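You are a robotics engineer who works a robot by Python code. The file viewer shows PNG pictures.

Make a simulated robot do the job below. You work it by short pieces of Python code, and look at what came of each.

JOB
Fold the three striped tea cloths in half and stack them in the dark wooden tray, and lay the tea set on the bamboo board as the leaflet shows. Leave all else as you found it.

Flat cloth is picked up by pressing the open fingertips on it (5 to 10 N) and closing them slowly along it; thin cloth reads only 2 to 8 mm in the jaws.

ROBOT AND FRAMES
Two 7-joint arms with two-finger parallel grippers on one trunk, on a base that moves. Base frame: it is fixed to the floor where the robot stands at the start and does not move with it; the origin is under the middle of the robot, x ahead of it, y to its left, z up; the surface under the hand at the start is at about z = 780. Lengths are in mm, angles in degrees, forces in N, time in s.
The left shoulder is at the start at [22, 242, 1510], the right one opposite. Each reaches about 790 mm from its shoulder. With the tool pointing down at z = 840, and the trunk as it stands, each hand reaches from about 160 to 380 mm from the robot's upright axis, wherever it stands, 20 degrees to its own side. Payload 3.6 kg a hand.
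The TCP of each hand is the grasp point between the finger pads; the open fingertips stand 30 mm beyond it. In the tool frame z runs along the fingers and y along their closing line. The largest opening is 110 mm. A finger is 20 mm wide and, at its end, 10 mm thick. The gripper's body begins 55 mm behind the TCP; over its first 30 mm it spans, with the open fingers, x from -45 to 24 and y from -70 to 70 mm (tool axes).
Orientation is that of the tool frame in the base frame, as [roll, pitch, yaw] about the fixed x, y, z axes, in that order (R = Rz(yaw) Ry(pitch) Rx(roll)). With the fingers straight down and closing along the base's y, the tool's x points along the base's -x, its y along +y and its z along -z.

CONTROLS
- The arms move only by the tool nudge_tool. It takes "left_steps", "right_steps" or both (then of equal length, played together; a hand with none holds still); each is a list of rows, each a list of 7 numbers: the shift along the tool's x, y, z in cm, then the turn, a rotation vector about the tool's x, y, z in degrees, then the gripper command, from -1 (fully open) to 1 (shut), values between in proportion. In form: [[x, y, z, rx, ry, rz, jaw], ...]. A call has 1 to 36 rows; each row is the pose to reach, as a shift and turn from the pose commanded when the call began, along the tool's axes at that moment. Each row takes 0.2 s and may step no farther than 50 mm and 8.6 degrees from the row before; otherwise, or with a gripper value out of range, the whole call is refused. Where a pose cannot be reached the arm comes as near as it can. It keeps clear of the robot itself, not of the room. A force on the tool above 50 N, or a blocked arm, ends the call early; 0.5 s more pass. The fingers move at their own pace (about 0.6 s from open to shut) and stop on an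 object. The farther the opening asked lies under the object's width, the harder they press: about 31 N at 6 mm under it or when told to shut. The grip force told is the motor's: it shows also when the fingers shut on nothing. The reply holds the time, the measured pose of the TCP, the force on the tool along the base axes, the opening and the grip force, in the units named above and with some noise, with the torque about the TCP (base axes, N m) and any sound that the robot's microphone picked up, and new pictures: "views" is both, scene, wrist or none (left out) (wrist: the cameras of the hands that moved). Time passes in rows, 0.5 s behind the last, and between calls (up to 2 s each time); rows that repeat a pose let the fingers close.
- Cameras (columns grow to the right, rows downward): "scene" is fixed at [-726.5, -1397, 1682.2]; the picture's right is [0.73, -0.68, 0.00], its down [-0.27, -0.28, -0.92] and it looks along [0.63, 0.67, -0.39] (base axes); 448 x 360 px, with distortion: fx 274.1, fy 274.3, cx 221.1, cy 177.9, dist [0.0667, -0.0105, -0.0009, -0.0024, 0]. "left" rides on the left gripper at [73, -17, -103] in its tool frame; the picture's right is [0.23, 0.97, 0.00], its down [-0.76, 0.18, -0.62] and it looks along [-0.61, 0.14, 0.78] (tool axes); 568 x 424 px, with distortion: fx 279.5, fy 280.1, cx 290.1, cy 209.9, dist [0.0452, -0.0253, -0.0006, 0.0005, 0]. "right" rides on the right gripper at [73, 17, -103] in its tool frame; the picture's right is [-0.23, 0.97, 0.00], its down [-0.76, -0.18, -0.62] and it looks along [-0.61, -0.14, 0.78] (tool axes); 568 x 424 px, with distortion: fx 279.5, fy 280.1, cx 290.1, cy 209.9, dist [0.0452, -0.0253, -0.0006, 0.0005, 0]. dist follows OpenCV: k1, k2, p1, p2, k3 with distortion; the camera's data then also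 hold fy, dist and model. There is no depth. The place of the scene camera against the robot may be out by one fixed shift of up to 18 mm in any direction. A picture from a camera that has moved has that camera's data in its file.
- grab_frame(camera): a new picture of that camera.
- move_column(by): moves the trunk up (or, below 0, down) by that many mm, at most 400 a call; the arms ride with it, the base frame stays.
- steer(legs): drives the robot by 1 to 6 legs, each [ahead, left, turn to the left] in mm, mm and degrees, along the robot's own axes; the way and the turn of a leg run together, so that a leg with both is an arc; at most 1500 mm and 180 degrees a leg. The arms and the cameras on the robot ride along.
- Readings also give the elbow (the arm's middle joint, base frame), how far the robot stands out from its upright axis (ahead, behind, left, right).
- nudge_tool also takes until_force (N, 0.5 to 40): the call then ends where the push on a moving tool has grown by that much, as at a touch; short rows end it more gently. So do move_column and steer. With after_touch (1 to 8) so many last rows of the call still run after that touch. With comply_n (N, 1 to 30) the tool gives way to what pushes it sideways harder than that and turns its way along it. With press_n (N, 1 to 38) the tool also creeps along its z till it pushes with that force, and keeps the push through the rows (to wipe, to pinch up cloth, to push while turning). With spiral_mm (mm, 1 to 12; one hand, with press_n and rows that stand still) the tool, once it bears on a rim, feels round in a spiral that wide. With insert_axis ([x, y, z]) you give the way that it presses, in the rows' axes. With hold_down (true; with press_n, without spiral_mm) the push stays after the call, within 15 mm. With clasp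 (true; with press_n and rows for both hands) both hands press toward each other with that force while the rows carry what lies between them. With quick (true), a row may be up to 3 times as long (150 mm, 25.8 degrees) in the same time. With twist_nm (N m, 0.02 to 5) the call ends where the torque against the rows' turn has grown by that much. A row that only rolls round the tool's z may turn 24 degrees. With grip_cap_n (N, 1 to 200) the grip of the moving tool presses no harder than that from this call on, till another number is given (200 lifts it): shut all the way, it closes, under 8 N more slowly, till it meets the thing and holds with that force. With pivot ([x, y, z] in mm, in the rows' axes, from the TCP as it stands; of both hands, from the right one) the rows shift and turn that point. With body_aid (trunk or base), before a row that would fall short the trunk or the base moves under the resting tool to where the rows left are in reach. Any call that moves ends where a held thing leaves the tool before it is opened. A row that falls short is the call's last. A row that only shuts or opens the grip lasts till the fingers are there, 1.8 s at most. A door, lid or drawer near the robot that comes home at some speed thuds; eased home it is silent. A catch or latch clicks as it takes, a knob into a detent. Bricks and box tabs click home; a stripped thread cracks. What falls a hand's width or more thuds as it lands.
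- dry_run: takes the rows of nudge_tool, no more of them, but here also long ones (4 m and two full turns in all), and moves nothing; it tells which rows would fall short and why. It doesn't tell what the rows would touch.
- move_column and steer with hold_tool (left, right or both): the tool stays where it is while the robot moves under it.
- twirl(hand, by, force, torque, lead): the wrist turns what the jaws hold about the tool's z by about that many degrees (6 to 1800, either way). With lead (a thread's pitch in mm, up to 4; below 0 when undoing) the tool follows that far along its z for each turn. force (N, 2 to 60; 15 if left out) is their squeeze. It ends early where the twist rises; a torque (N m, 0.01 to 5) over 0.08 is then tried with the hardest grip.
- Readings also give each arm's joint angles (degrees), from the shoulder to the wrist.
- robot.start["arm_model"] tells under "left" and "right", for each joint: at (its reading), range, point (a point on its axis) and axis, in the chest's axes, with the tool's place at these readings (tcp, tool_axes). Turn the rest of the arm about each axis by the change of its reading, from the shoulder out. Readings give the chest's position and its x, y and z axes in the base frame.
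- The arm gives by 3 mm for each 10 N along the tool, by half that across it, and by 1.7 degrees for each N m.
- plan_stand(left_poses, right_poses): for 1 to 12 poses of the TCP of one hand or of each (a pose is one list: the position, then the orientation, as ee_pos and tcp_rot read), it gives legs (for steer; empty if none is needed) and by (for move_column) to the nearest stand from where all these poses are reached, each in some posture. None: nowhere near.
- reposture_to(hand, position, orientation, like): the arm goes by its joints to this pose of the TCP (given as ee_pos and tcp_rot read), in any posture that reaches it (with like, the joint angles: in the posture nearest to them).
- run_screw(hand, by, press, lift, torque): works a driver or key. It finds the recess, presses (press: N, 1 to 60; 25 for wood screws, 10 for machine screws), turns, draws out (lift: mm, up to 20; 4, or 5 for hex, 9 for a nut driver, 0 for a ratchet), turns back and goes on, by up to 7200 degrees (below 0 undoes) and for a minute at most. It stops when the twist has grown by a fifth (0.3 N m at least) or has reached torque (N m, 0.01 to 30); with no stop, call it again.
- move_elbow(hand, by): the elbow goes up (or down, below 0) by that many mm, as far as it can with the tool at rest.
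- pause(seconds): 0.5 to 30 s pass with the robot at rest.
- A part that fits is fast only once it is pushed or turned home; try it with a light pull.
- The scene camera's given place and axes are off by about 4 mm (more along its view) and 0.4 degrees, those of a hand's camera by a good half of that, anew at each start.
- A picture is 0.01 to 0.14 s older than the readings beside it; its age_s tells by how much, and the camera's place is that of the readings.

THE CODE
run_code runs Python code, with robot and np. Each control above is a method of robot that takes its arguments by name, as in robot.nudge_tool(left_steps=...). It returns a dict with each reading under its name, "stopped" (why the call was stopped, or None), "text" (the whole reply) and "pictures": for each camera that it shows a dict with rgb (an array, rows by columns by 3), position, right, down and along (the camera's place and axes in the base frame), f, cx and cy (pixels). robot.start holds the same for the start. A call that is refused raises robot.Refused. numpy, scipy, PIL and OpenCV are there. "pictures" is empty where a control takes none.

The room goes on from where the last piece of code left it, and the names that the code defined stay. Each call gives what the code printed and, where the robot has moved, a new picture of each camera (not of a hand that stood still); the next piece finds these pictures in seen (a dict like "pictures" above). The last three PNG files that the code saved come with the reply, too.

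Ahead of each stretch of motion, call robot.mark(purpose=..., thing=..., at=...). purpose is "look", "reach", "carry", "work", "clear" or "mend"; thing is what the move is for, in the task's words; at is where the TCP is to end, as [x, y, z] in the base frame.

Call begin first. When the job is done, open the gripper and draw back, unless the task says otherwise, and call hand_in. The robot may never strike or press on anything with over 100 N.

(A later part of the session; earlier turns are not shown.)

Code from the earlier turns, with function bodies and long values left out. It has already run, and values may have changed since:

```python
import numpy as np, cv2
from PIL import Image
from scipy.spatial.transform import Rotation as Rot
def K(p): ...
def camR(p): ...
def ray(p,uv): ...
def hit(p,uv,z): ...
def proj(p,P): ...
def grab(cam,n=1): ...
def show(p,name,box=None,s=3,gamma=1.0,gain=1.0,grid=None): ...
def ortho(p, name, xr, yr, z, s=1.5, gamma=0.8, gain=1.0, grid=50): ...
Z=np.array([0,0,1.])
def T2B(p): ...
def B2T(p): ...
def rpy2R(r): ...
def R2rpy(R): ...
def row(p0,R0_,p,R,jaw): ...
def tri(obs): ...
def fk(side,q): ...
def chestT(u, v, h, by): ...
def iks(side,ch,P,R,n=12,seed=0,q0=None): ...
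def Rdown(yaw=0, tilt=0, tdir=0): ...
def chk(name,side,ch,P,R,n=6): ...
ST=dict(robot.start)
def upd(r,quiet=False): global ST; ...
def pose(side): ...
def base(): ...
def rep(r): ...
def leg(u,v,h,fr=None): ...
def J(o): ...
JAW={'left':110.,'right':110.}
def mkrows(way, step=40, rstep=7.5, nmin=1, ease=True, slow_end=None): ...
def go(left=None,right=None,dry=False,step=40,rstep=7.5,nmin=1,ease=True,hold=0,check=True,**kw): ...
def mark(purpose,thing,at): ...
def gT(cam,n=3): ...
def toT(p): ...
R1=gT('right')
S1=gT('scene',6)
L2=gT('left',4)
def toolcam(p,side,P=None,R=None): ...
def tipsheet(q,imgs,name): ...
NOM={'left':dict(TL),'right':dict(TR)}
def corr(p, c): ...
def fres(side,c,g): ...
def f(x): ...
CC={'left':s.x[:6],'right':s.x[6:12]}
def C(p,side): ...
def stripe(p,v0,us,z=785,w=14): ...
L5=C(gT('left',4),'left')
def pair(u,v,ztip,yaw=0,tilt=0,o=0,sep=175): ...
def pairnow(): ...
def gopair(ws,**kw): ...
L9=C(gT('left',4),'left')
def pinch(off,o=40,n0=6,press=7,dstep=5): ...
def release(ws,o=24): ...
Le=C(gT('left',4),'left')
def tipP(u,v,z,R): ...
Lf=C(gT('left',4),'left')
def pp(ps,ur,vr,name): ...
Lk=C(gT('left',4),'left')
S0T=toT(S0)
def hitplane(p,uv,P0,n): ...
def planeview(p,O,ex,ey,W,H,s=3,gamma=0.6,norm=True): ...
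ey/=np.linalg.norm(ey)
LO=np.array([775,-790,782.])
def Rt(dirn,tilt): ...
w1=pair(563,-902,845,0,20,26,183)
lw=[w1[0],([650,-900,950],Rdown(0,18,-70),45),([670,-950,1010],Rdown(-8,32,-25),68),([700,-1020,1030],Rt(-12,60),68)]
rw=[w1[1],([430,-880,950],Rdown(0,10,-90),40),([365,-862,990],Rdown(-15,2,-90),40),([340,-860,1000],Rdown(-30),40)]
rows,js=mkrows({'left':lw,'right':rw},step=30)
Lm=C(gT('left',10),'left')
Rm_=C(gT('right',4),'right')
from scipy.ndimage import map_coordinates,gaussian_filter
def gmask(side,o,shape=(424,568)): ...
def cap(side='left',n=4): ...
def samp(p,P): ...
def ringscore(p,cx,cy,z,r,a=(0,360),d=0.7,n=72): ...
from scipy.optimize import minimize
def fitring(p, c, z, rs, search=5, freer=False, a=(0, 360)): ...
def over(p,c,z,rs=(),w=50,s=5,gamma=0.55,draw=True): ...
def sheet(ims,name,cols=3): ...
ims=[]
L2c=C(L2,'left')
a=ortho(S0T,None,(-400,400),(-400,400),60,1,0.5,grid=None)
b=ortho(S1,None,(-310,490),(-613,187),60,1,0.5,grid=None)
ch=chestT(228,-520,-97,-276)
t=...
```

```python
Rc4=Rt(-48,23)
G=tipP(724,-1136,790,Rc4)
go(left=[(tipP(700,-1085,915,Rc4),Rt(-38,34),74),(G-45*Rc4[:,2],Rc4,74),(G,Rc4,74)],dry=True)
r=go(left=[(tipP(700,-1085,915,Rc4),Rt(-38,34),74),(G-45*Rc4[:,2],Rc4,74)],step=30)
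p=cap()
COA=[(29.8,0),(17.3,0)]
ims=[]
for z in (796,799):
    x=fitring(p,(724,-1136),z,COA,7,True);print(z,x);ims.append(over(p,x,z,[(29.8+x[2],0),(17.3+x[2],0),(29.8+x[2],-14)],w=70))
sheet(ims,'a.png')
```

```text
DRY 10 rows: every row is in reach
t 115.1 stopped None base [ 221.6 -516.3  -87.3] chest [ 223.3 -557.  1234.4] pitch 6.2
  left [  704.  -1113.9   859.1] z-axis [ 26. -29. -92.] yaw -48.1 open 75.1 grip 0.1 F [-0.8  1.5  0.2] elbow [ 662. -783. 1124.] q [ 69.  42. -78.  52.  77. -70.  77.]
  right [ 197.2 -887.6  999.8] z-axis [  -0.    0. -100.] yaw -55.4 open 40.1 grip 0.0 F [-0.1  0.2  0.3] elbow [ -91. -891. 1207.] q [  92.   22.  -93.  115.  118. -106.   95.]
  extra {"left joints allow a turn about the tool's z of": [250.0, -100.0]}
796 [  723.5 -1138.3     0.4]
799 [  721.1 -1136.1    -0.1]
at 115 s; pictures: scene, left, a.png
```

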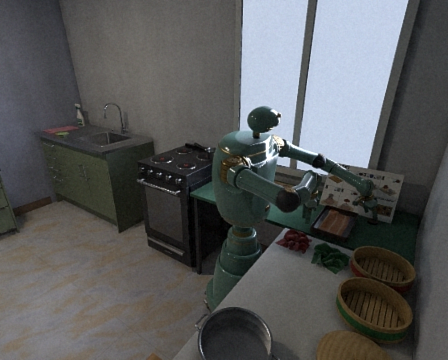

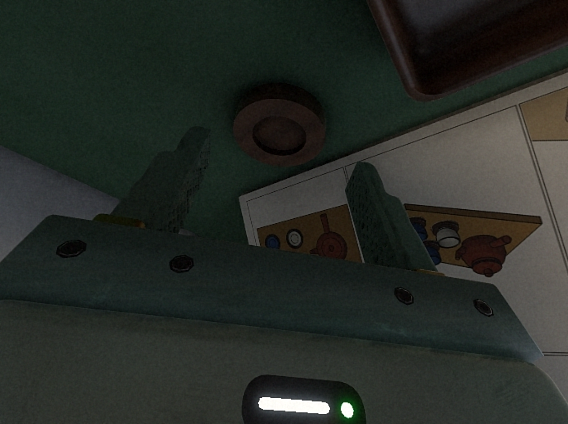

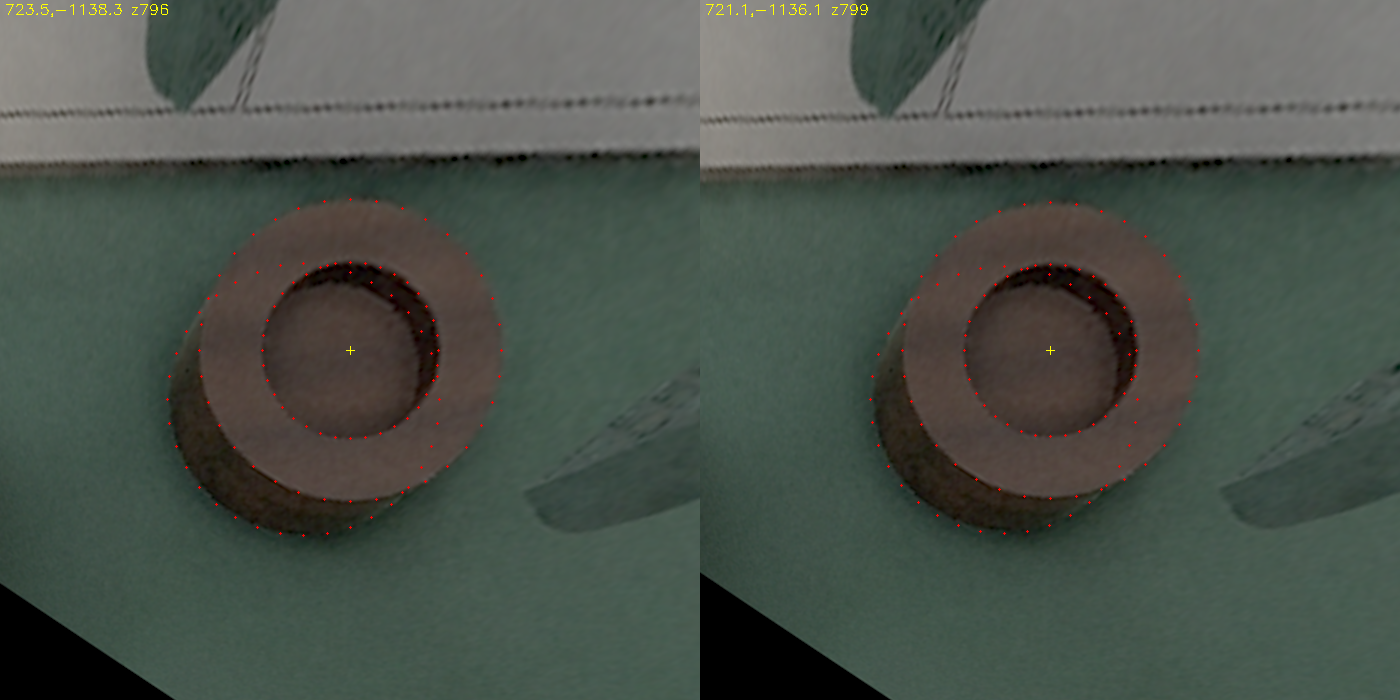

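```python
def grip(cap_n=15,side='left',n=2):
    r=robot.nudge_tool(**{side+'_steps':[[0,0,0,0,0,0,1]]*n},grip_cap_n=cap_n);JAW[side]=0;return upd(r)
G=tipP(722.3+1.3,-1137.2-1.5,790,Rc4)
r=go(left=[(G-15*Rc4[:,2],Rc4,70),(G,Rc4,70)],step=14)
p=cap()
ims=[]
for z in (796,799):
    x=fitring(p,(722,-1137),z,COA,5,True);print(z,x);ims.append(over(p,x,z,[(29.8+x[2],0),(17.3+x[2],0),(29.8+x[2],-14)],w=70))
sheet(ims,'a.png')
r=grip(15,n=1)
```

```text
t 116.3 stopped None base [ 221.6 -516.2  -87.3] chest [ 223.1 -557.  1234.4] pitch 6.2
  left [  715.7 -1129.9   817. ] z-axis [ 26. -29. -92.] yaw -48.1 open 71.0 grip 0.0 F [-0.5  0.9  0.2] elbow [ 605. -814. 1104.] q [ 68.  29. -75.  26.  78. -59.  59.]
  right [ 197.2 -887.6  999.8] z-axis [  -0.    0. -100.] yaw -55.4 open 40.1 grip 0.1 F [0.1 0.2 0.3] elbow [ -91. -891. 1207.] q [  92.   22.  -93.  115.  118. -106.   95.]
  extra {"left joints allow a turn about the tool's z of": [230.0, -110.0]}
796 [  723.1 -1137.8     0.4]
799 [  720.1 -1135.2    -0.4]
t 117.4 stopped None base [ 221.6 -516.2  -87.3] chest [ 223.  -556.6 1234.4] pitch 6.2
  left [  716.3 -1129.8   817.9] z-axis [ 26. -29. -92.] yaw -47.9 open 58.3 grip 14.3 F [-0.9  2.3  1.6] elbow [ 605. -814. 1105.] q [ 68.  29. -75.  26.  78. -59.  59.]
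  right [ 197.  -887.3  999.7] z-axis [  -0.    0. -100.] yaw -55.4 open 40.1 grip 0.1 F [0.  0.2 0.3] elbow [ -91. -891. 1207.] q [  92.   22.  -93.  115.  118. -106.   95.]
  extra {'left_mean force': [-1.07, 1.39, 0.89], 'right_mean force': [0.03, 0.15, 0.24], "left joints allow a turn about the tool's z of": [230.0, -110.0]}
at 117 s; pictures: scene, left, a.png
```

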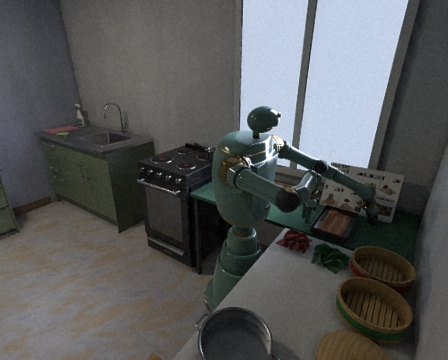

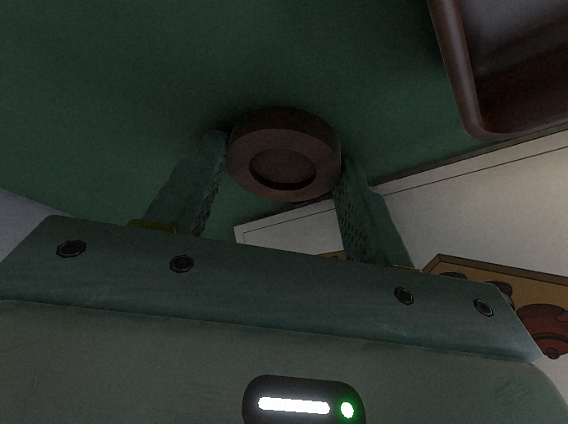

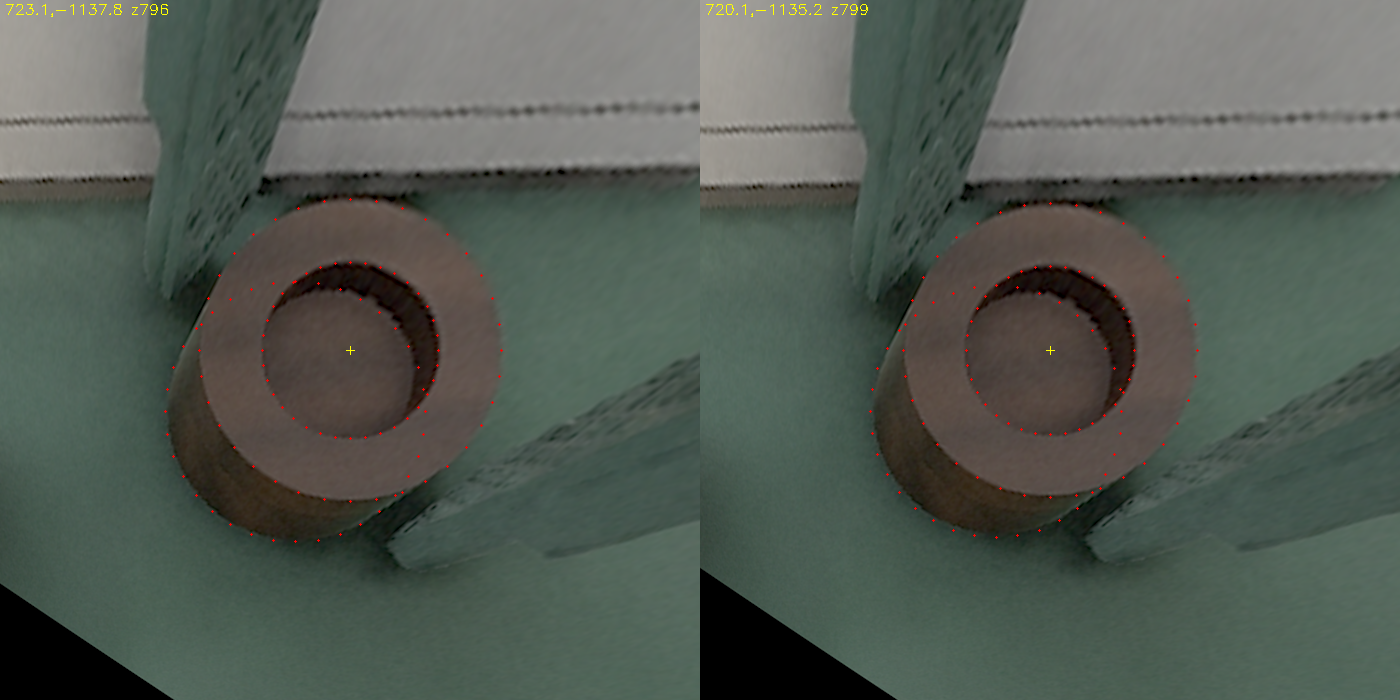

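```python
def hold(side,top):
    P,R=pose(side);return dict(off=R.T@(np.array(top,float)-P),up=R.T@Z,R0=R.copy())
p=cap();x=fitring(p,(722,-1137),796.7,COA,4,True);print(x)
H=hold('left',[x[0],x[1],796.7]);print(H['off'],H['up']*100)
def Rz(a): return Rot.from_euler('z',a,degrees=True).as_matrix()
def place(H,top,dyaw):
    R=Rz(dyaw)@H['R0'];return np.array(top,float)-R@H['off'],R
mark('carry','coaster',[860,-515,828])
STB=(205,-330,-60)
b=base();da=STB[2]-b[2]
tgt=np.array([820,-505,0.])-[STB[0],STB[1],0];tgt=Rz(-da)@tgt+[b[0],b[1],915];print(tgt)
P,R=pose('left');P1,R1_=place(H,tgt,-8)
r=go(left=[(P+[-6,5,35],R,0),(P1,R1_,0)],step=28)
r=upd(robot.steer(legs=[leg(*STB)]))
p=cap(n=6);PB1=p
ortho(p,'a.png',(690,1000),(-800,-230),797,2.8,0.6)
```

```text
[  723.1 -1137.      0.2]
[-0.9  0.3 23.4] [-38.9  -0.5 -92.1]
[ 687.9 -953.8  915. ]
t 120.0 stopped None base [ 221.6 -516.3  -87.3] chest [ 223.4 -557.  1235.3] pitch 6.2
  left [ 681.5 -946.4  935.5] z-axis [ 21. -32. -92.] yaw -55.8 open 58.3 grip 14.9 F [-0.7  1.4 -0.3] elbow [ 768. -635. 1189.] q [ 65.  77. -78. 112.  77. -80.  97.]
  right [ 197.1 -887.8  999.6] z-axis [  -0.    0. -100.] yaw -55.4 open 40.1 grip 0.1 F [ 0.2 -0.   0.1] elbow [ -92. -891. 1207.] q [  92.   22.  -94.  115.  118. -106.   95.]
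  extra {"left joints allow a turn about the tool's z of": [270.0, -70.0]}
t 122.1 stopped None base [ 201.7 -326.1  -60.1] chest [ 223.1 -359.1 1235.6] pitch 6.1
  left [ 807.7 -497.8  936.6] z-axis [ 34. -19. -92.] yaw -28.8 open 58.3 grip 14.9 F [-0.9  0.9 -0.5] elbow [ 744. -183. 1189.] q [ 65.  77. -78. 112.  77. -80.  97.]
  right [ 350.2 -665.7 1000.1] z-axis [  -0.    0. -100.] yaw -28.3 open 40.1 grip 0.0 F [-0.  -0.1  0.1] elbow [  95. -801. 1208.] q [  92.   22.  -94.  115.  118. -106.   95.]
at 122 s; pictures: scene, right, left, a.png
```

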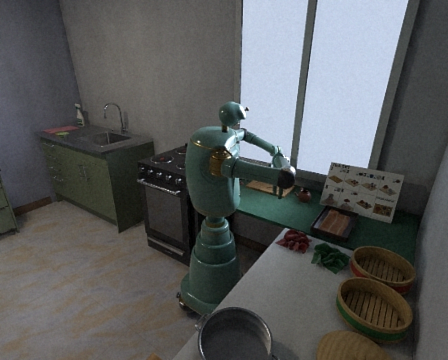

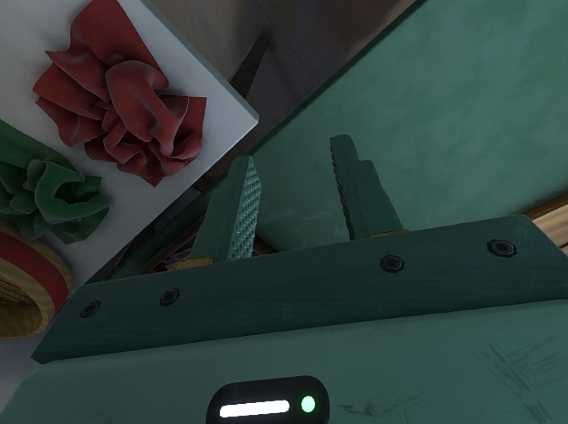

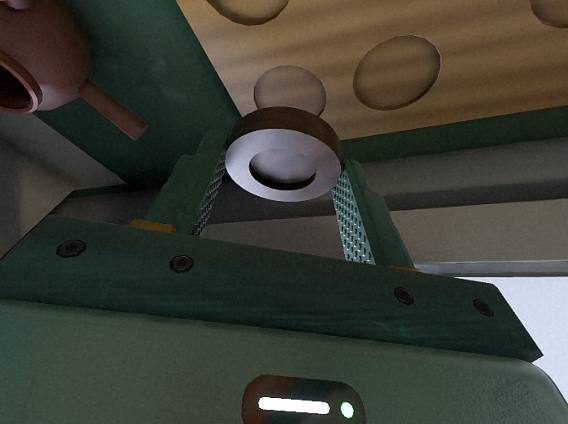

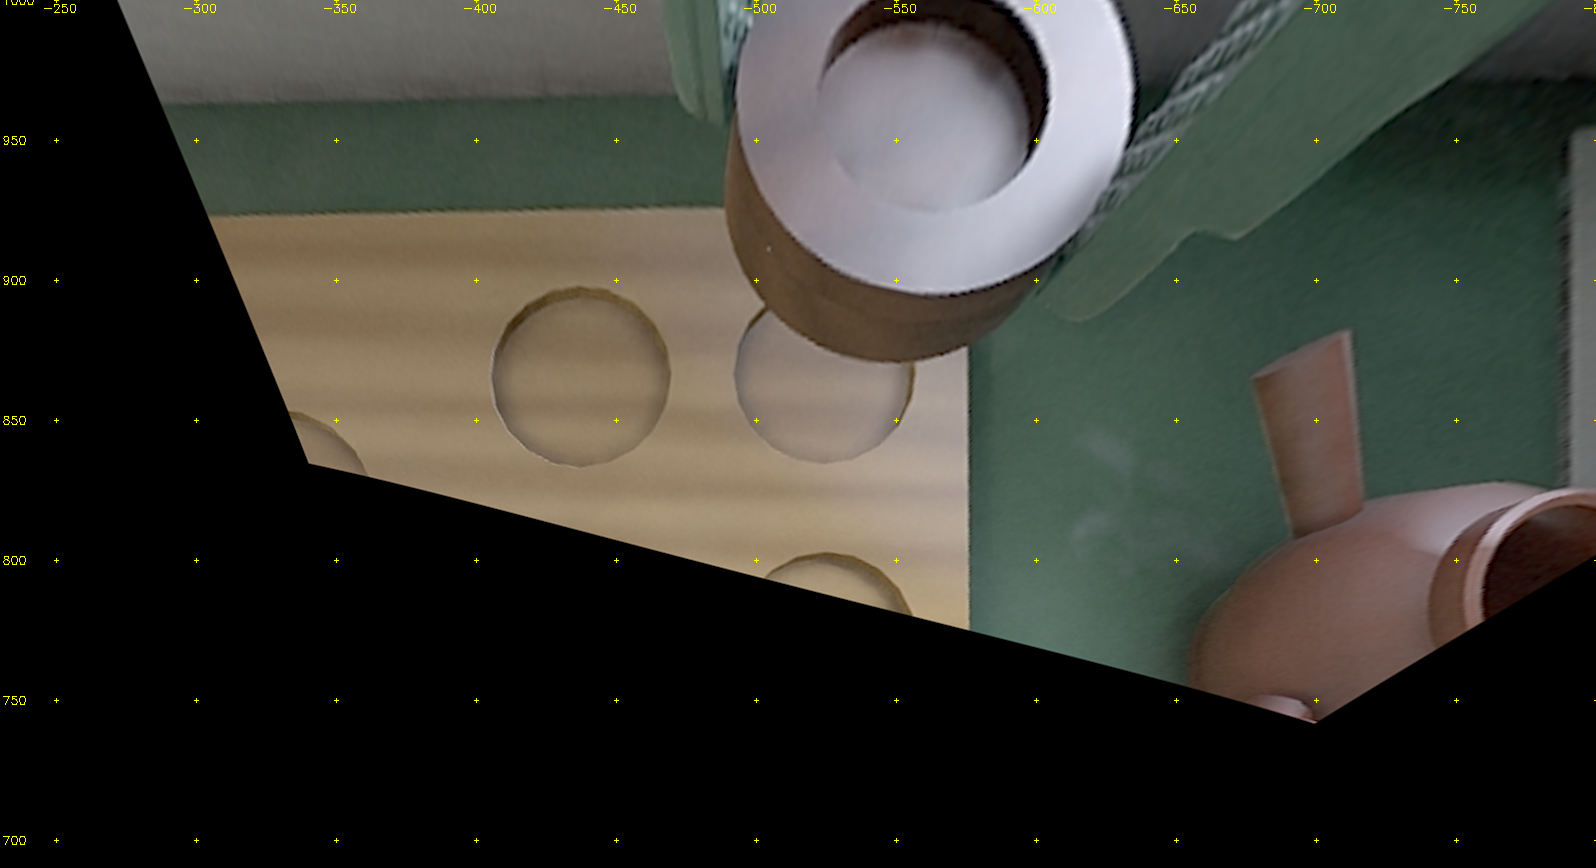

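```python
np.set_printoptions(precision=2)
for z in (795,798,801):
    a=[fitring(PB1,c,z,[(32,0,arc)],6,True) for c,arc in (((865.5,-437),(0,360)),((866.5,-524.5),(85,275)),((771,-524.5),(-50,30)))]
    b=[fitring(L2c,c,z,[(r_,0,arc)],6,True) for c,r_,arc in (((871,-436),32,(0,360)),((775,-437),32,(-40,200)),((822,-325),38,(0,360)))]
    print(z,'PB1',*a,'\n    L2',*b,'sp',b[0][0]-b[1][0])
np.set_printoptions(precision=1)
R1c=C(R1,'right')
im=ortho(R1c,None,(690,750),(-450,-350),783,10,0.7,grid=10);Image.fromarray(im).save('a.png')
print(R1c['position'])
col=ortho(R1c,None,(690,750),(-420,-380),783,10,1,grid=None).astype(float).mean(1)
g=np.abs(np.diff(col.sum(1)));idx=[i for i in range(5,len(g)-5) if g[i]==g[max(0,i-15):i+15].max() and g[i]>1.5];print([(750-(i+.5)/10,round(g[i],1)) for i in idx])
```

```text
795 PB1 [ 867.14 -437.19    0.26] [ 868.5 -524.9    0.6] [ 771.98 -525.76   -0.21] 
    L2 [ 871.5  -436.16    0.14] [ 775.78 -436.78   -0.12] [ 822.32 -325.15    0.04] sp 95.72071403682958
798 PB1 [ 864.84 -437.48   -0.2 ] [ 866.2  -523.93    0.14] [ 770.73 -524.71   -0.37] 
    L2 [ 868.82 -433.59   -0.14] [ 773.89 -434.19   -0.38] [ 820.04 -323.49   -0.28] sp 94.93196143023204
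801 PB1 [ 862.55 -437.78   -0.67] [ 863.87 -522.96   -0.35] [ 769.94 -523.75   -0.96] 
    L2 [ 866.15 -431.01   -0.41] [ 772.02 -431.6    -0.65] [ 817.79 -321.83   -0.6 ] sp 94.1249603952599
[ 395.4 -354.3 1140.3]
[(728.95, np.float64(9.2)), (711.75, np.float64(1.6))]
at 122 s; pictures: a.png
```

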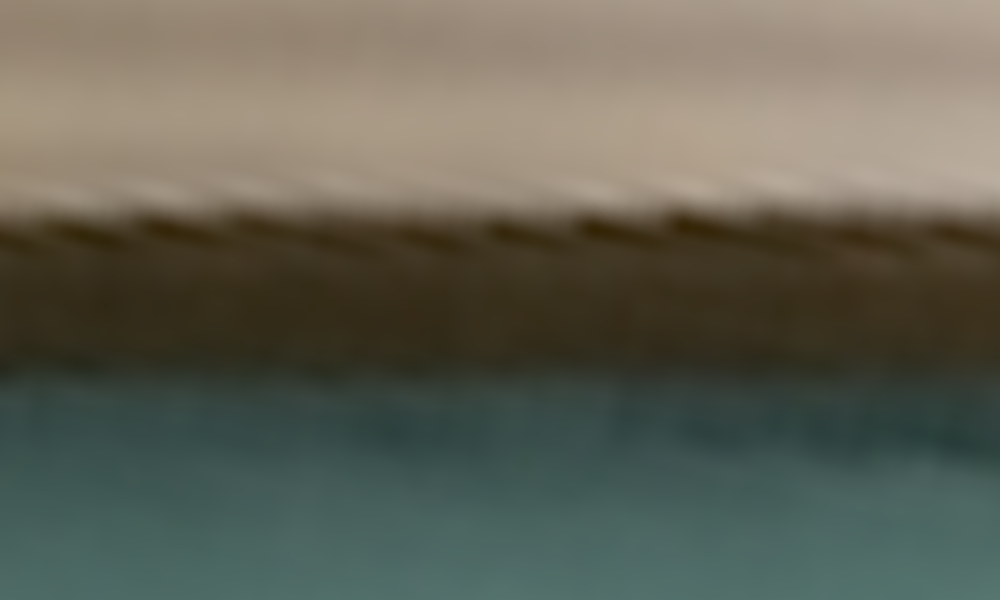

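```python
ZB=800.5
P,R=pose('left');dy=np.degrees(np.arctan2(-R[1,0],-R[0,0]))-np.degrees(np.arctan2(-H['R0'][1,0],-H['R0'][0,0]))
P1,R1_=place(H,[864.2,-523.1,ZB+14+16],dy)
r=go(left=[(P1+[-8,3,30],R1_,0),(P1,R1_,0)],step=22)
p=cap(n=6)
def heldtop(H,side='left'):
    P,R=pose(side);return P+R@H['off']
ht=heldtop(H);x=fitring(p,ht[:2],ht[2],COA,3,True);print('held pred',ht,'seen',x)
np.set_printoptions(precision=2)
ims=[]
for z in (799,800.5,802):
    a=fitring(p,(864,-523),z,[(31.5,0,(85,215))],4);b=fitring(p,(863,-437.7),z,[(31.5,0)],4,True);print(z,a,b)
a=fitring(p,(864,-523),ZB,[(31.5,0,(85,215))],4);b=fitring(p,(863,-437.7),ZB,[(31.5,0)],4,True)
sheet([over(p,a,ZB,[(31.5,0)],w=55,s=7),over(p,b,ZB,[(31.5,0)],w=55,s=7),over(p,x,ht[2],COA,w=55,s=7)],'a.png',2)
np.set_printoptions(precision=1)
```

```text
t 123.8 stopped None base [ 201.9 -326.6  -60.2] chest [ 223.6 -360.7 1235.6] pitch 6.2
  left [ 856.3 -520.   850.9] z-axis [ 34. -19. -92.] yaw -28.9 open 58.3 grip 14.7 F [-1.2  1.  -0.1] elbow [ 743. -225. 1147.] q [ 58.  67. -79.  91.  69. -65.  86.]
  right [ 350.4 -667.2  999.7] z-axis [  -1.    0. -100.] yaw -28.3 open 40.1 grip 0.0 F [ 0.1 -0.   0.2] elbow [  95. -801. 1208.] q [  92.   22.  -94.  115.  118. -106.   95.]
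  extra {"left joints allow a turn about the tool's z of": [260.0, -90.0]}
held pred [ 865.2 -524.5  829.7] seen [ 865.8 -524.6    0.2]
799 [ 864.94 -522.89] [ 864.39 -437.16    0.23]
800.5 [ 863.9  -522.59] [ 863.02 -437.71   -0.17]
802 [ 862.86 -522.38] [ 861.64 -438.26   -0.58]
at 124 s; pictures: scene, left, a.png
```

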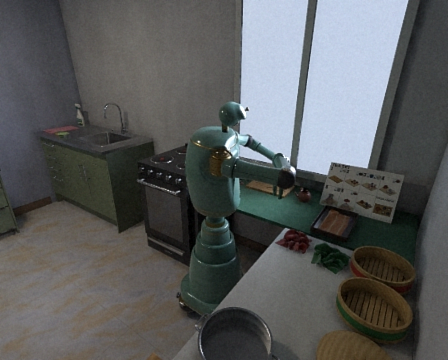

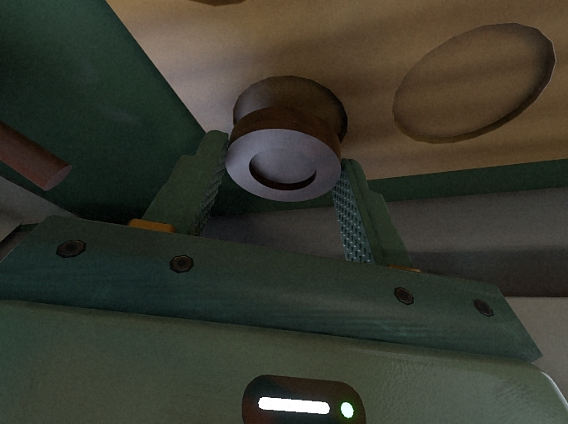

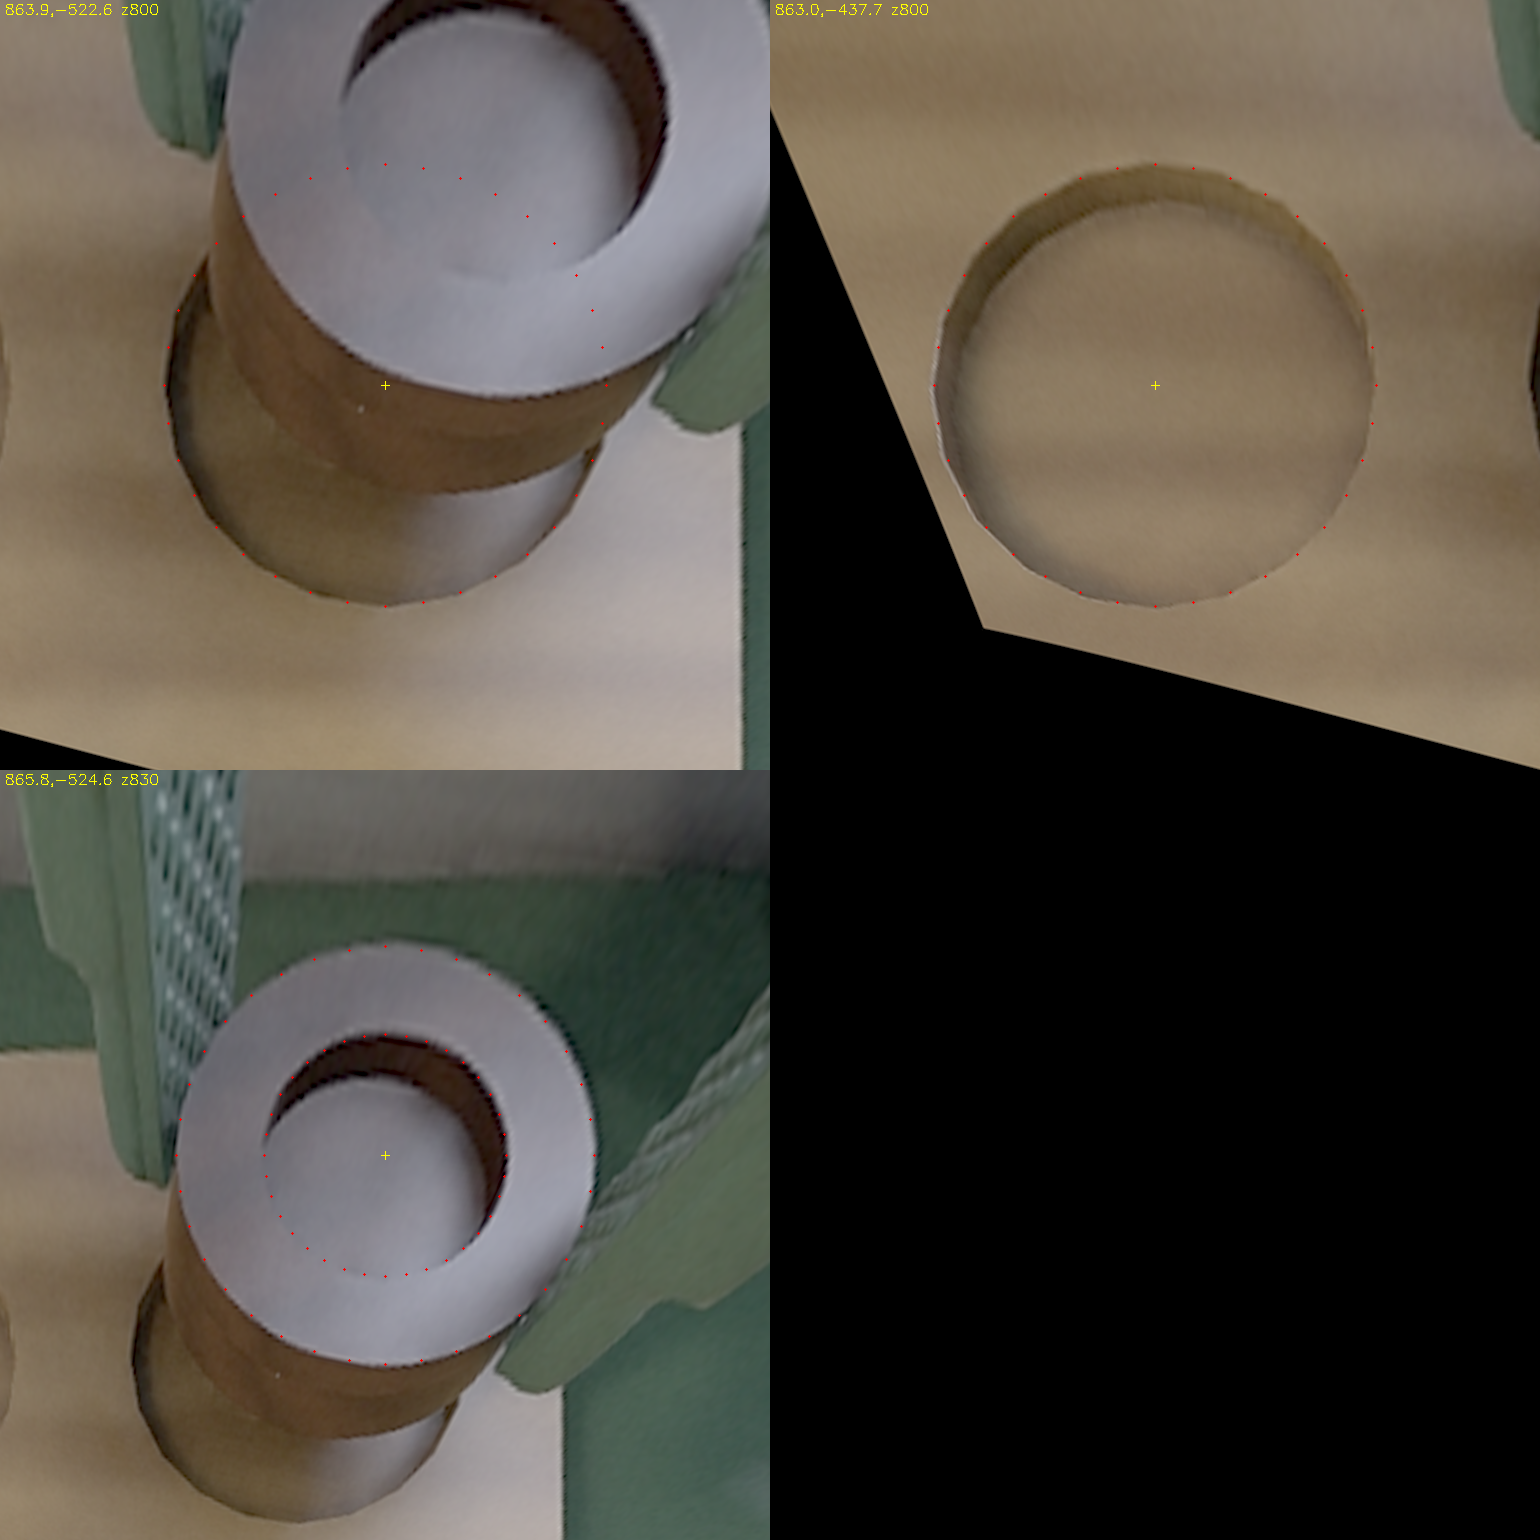

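```python
def lower(d,dz1,dz2,f=3,side='left',s1=5,s2=2.5):
    # shift by d while sinking dz1, then straight down to dz2, ending at a touch
    P,R=pose(side);d=np.r_[d[:2],0];n1=max(1,int(np.ceil(dz1/s1)));n2=int(np.ceil((dz2-dz1)/s2))
    pts=[d*min(1,(i+1)/max(1,n1-1))-Z*dz1*(i+1)/n1 for i in range(n1)]+[d-Z*(dz1+(dz2-dz1)*(i+1)/n2) for i in range(n2)]
    rows=[list(R.T@q/10)+[0,0,0,J(JAW[side])] for q in pts]
    return upd(robot.nudge_tool(**{side+'_steps':rows},until_force=f))
r=lower(np.array([863.9,-522.7])-[865.5,-524.5],10,21.5)
print('top now',heldtop(H))
p=cap(n=4);ht=heldtop(H);x=fitring(p,ht[:2],ht[2],COA,3,True);print(x)
sheet([over(p,x,ZB,[(31.5,0)],w=55,s=7)],'a.png')
```

```text
t 125.8 stopped stopped in row 7 (left hand): the force on the tool changed by as much as was asked; the commanded pose now lies on the row's line, as far along as the tool got base [ 201.9 -326.6  -60.2] chest [ 223.3 -360.7 1235.6] pitch 6.2
  left [ 854.3 -518.2  833.8] z-axis [ 34. -19. -92.] yaw -28.9 open 58.3 grip 14.7 F [-1.3  0.8  1.9] elbow [ 740. -228. 1140.] q [ 56.  66. -79.  89.  67. -63.  86.]
  right [ 350.1 -667.1  999.6] z-axis [  -1.    0. -100.] yaw -28.4 open 40.1 grip 0.0 F [0.1 0.2 0.3] elbow [  95. -802. 1207.] q [  92.   22.  -94.  115.  118. -106.   95.]
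  extra {"left joints allow a turn about the tool's z of": [260.0, -90.0], 'stopped in row 7 (left hand)': "the force on the tool changed by as much as was asked; the commanded pose now lies on the row's line, as far along as the tool got"}
top now [ 863.2 -522.6  812.6]
[ 863.7 -522.5    0.2]
at 126 s; pictures: scene, left, a.png
```

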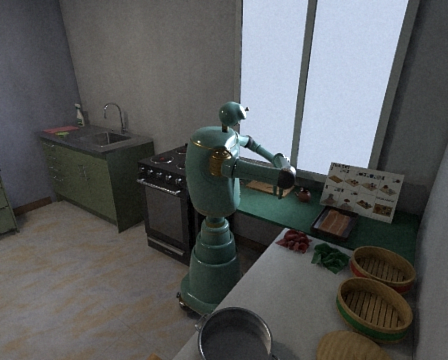

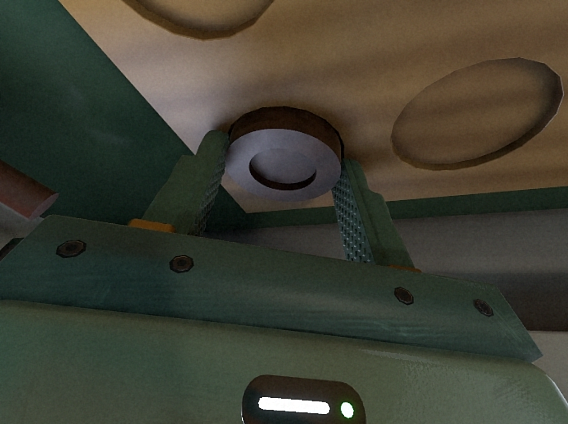

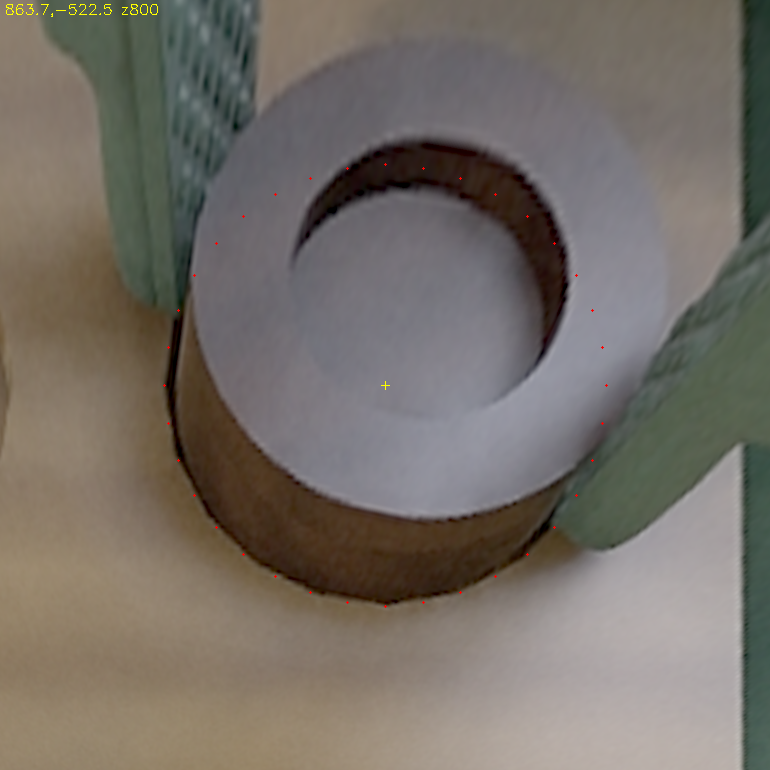

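```python
def uzline(p,uv):
    d=ray(p,[uv])[0];return p['position'][[0,2]],d[[0,2]]/np.linalg.norm(d[[0,2]])
def prof(p,v,uplane=985):
    zs=np.arange(770,1000,.5);P=np.c_[0*zs+uplane,0*zs+v,zs];c=np.mean([samp({k:p[k] for k in p if k not in('mask','sq')},P+[0,dv,0])[0] for dv in range(-8,9,4)],0).sum(1);return zs,c
import PIL.ImageDraw as D
ims=[]
for p_,v in ((S0T,-300),(PB1,-380),(cap(),-420)):
    ims.append(planeview(p_,[985,v+60,760],[0,-1,0],[0,0,1],120,220,4,0.7,False));print(p_['position'])
for im in ims:
    for z in range(760,981,20): cv2.putText(im,str(z),(2,(980-z)*4+4),0,.4,(255,255,0),1);cv2.line(im,(32,(980-z)*4),(50,(980-z)*4),(255,255,0),1)
sheet(ims,'a.png')
```

```text
[ -992.6 -1222.4  1682.2]
[ 707.9 -457.6 1002.2]
[ 754.4 -477.9  899.5]
at 126 s; pictures: a.png
```

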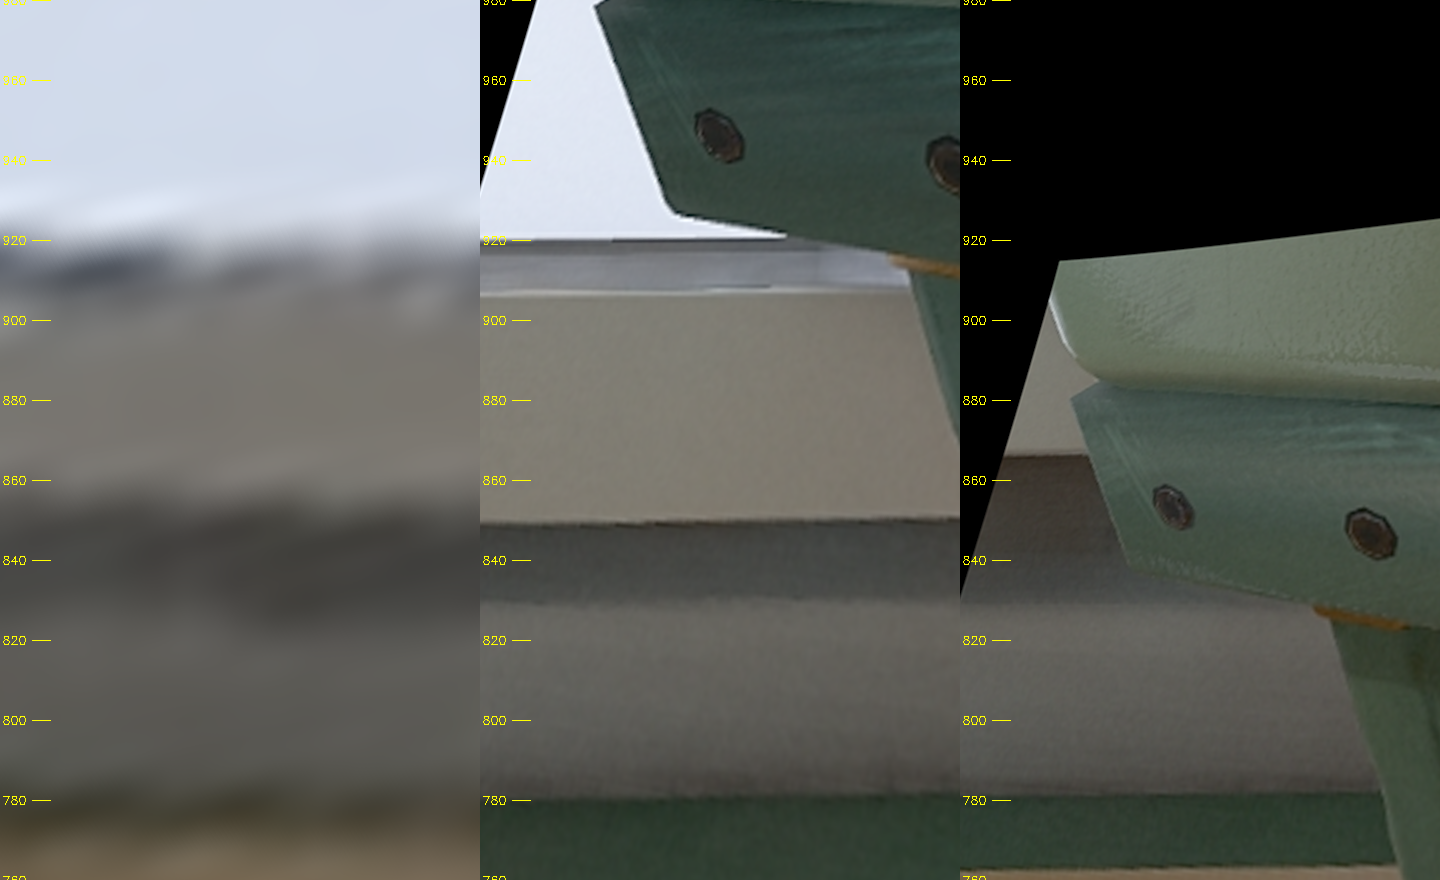

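```python
def letgo(o,way,side='left',step=35,rstep=7.5,n0=1,**kw):
    JAW[side]=o
    rows,js=mkrows({side:way},step=step,rstep=rstep)
    rows[side+'_steps']=[[0,0,0,0,0,0,J(o)]]*n0+rows[side+'_steps']
    t=robot.dry_run(**rows)['text']
    if 'short' in t: JAW[side]=0;print(t);raise RuntimeError('short')
    r=robot.nudge_tool(**rows,**kw);JAW.update(js);return upd(r)
print('frame left end',hitplane(S0T,[(230,162),(237.5,156),(289.5,167),(296,168)],[946,0,0],[1,0,0]))
mark('clear','coaster',[845,-510,880])
P,R=pose('left')
r=letgo(68,[(P+[-5,3,35],R,70)],step=20)
p=cap(n=4);ims=[]
for z in (810.5,814.5):
    x=fitring(p,(864,-522.7),z,COA,6,True);print(z,x);ims.append(over(p,x,z,COA+[(31.5,ZB-z)],w=50,s=7))
sheet(ims,'a.png')
```

```text
frame left end [[ 946.    51.4  861.3]
 [ 946.   -25.9  932.3]
 [ 946.  -501.4  932.8]
 [ 946.  -553.2  935.8]]
t 127.3 stopped None base [ 201.9 -326.6  -60.2] chest [ 223.6 -360.7 1235.6] pitch 6.2
  left [ 850.  -514.2  869. ] z-axis [ 34. -19. -92.] yaw -28.7 open 68.2 grip 0.0 F [-1.2  1.3  0.3] elbow [ 743. -214. 1156.] q [ 59.  70. -77.  95.  71. -68.  87.]
  right [ 350.3 -667.3  999.6] z-axis [  -1.    0. -100.] yaw -28.3 open 40.1 grip 0.1 F [0.2 0.1 0.2] elbow [  95. -802. 1207.] q [  92.   22.  -94.  115.  118. -106.   95.]
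  extra {"left joints allow a turn about the tool's z of": [260.0, -80.0]}
810.5 [ 864.4 -522.5    0.1]
814.5 [ 860.9 -521.    -0.6]
at 127 s; pictures: scene, left, a.png
```

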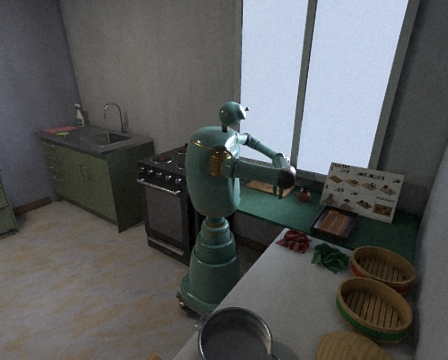

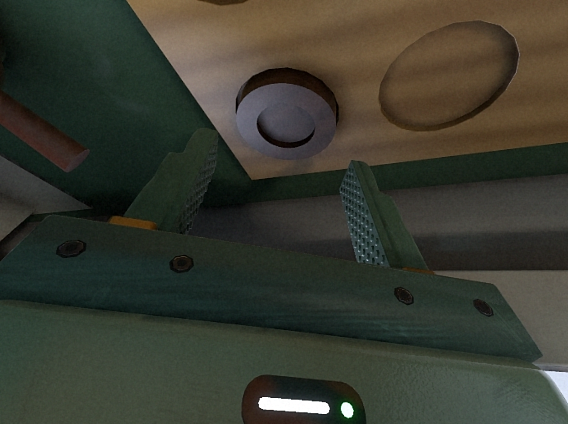

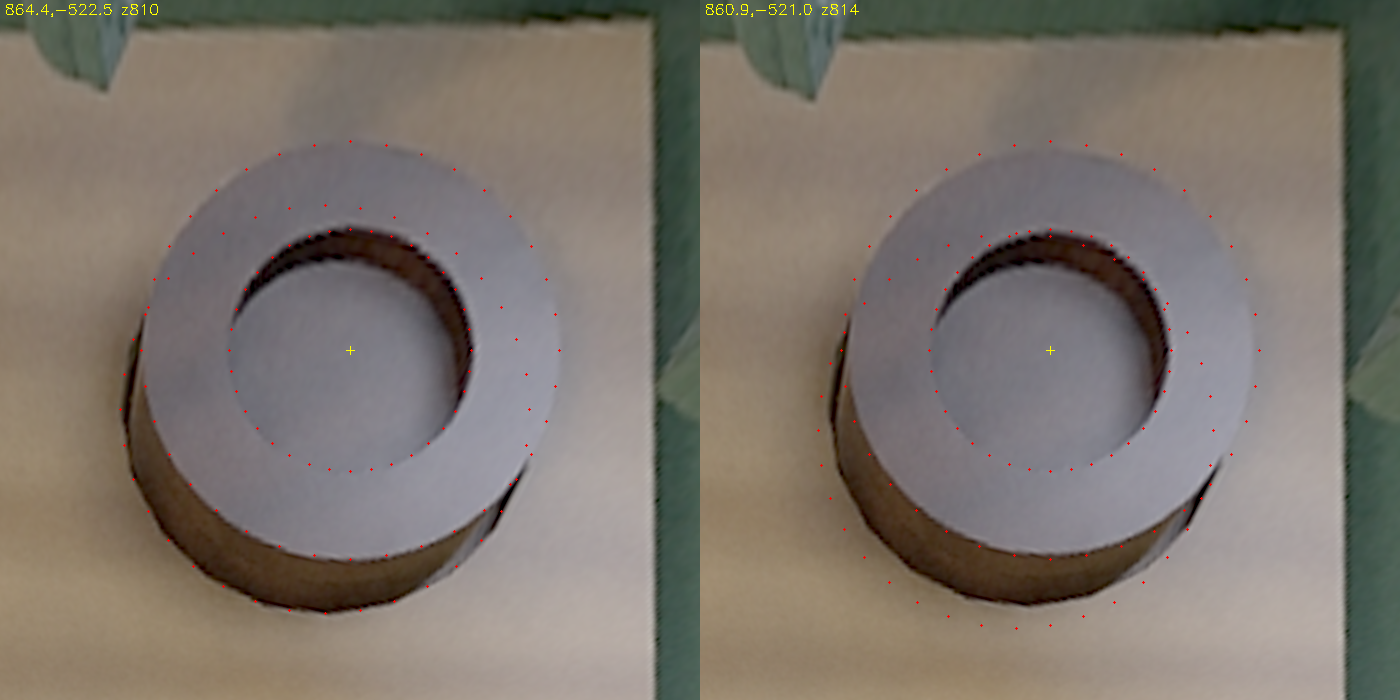

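```python
mark('reach','coaster',[820,-113,818])
r=go(left=[([822,-400,925],Rdown(-8,14,-15),72),([818,-118,935],Rdown(38),72)],step=40)
p=cap(n=6);PG1=p
ortho(p,'a.png',(680,1010),(-290,120),797,3.4,0.6)
```

```text
t 130.6 stopped None base [ 201.9 -326.6  -60.1] chest [ 223.6 -360.5 1235.4] pitch 6.2
  left [ 817.7 -117.9  934.9] z-axis [   0.    0. -100.] yaw 37.9 open 71.3 grip 0.0 F [-0.7 -0.2  0.4] elbow [ 625.  -17. 1318.] q [ 59. 123. -99. 105. 117. -55.  88.]
  right [ 350.3 -667.1  999.7] z-axis [  -1.    0. -100.] yaw -28.3 open 40.1 grip 0.1 F [0.  0.  0.3] elbow [  95. -802. 1207.] q [  92.   22.  -93.  115.  118. -106.   95.]
  extra {"left joints allow a turn about the tool's z of": [270.0, -130.0]}
at 131 s; pictures: scene, left, a.png
```

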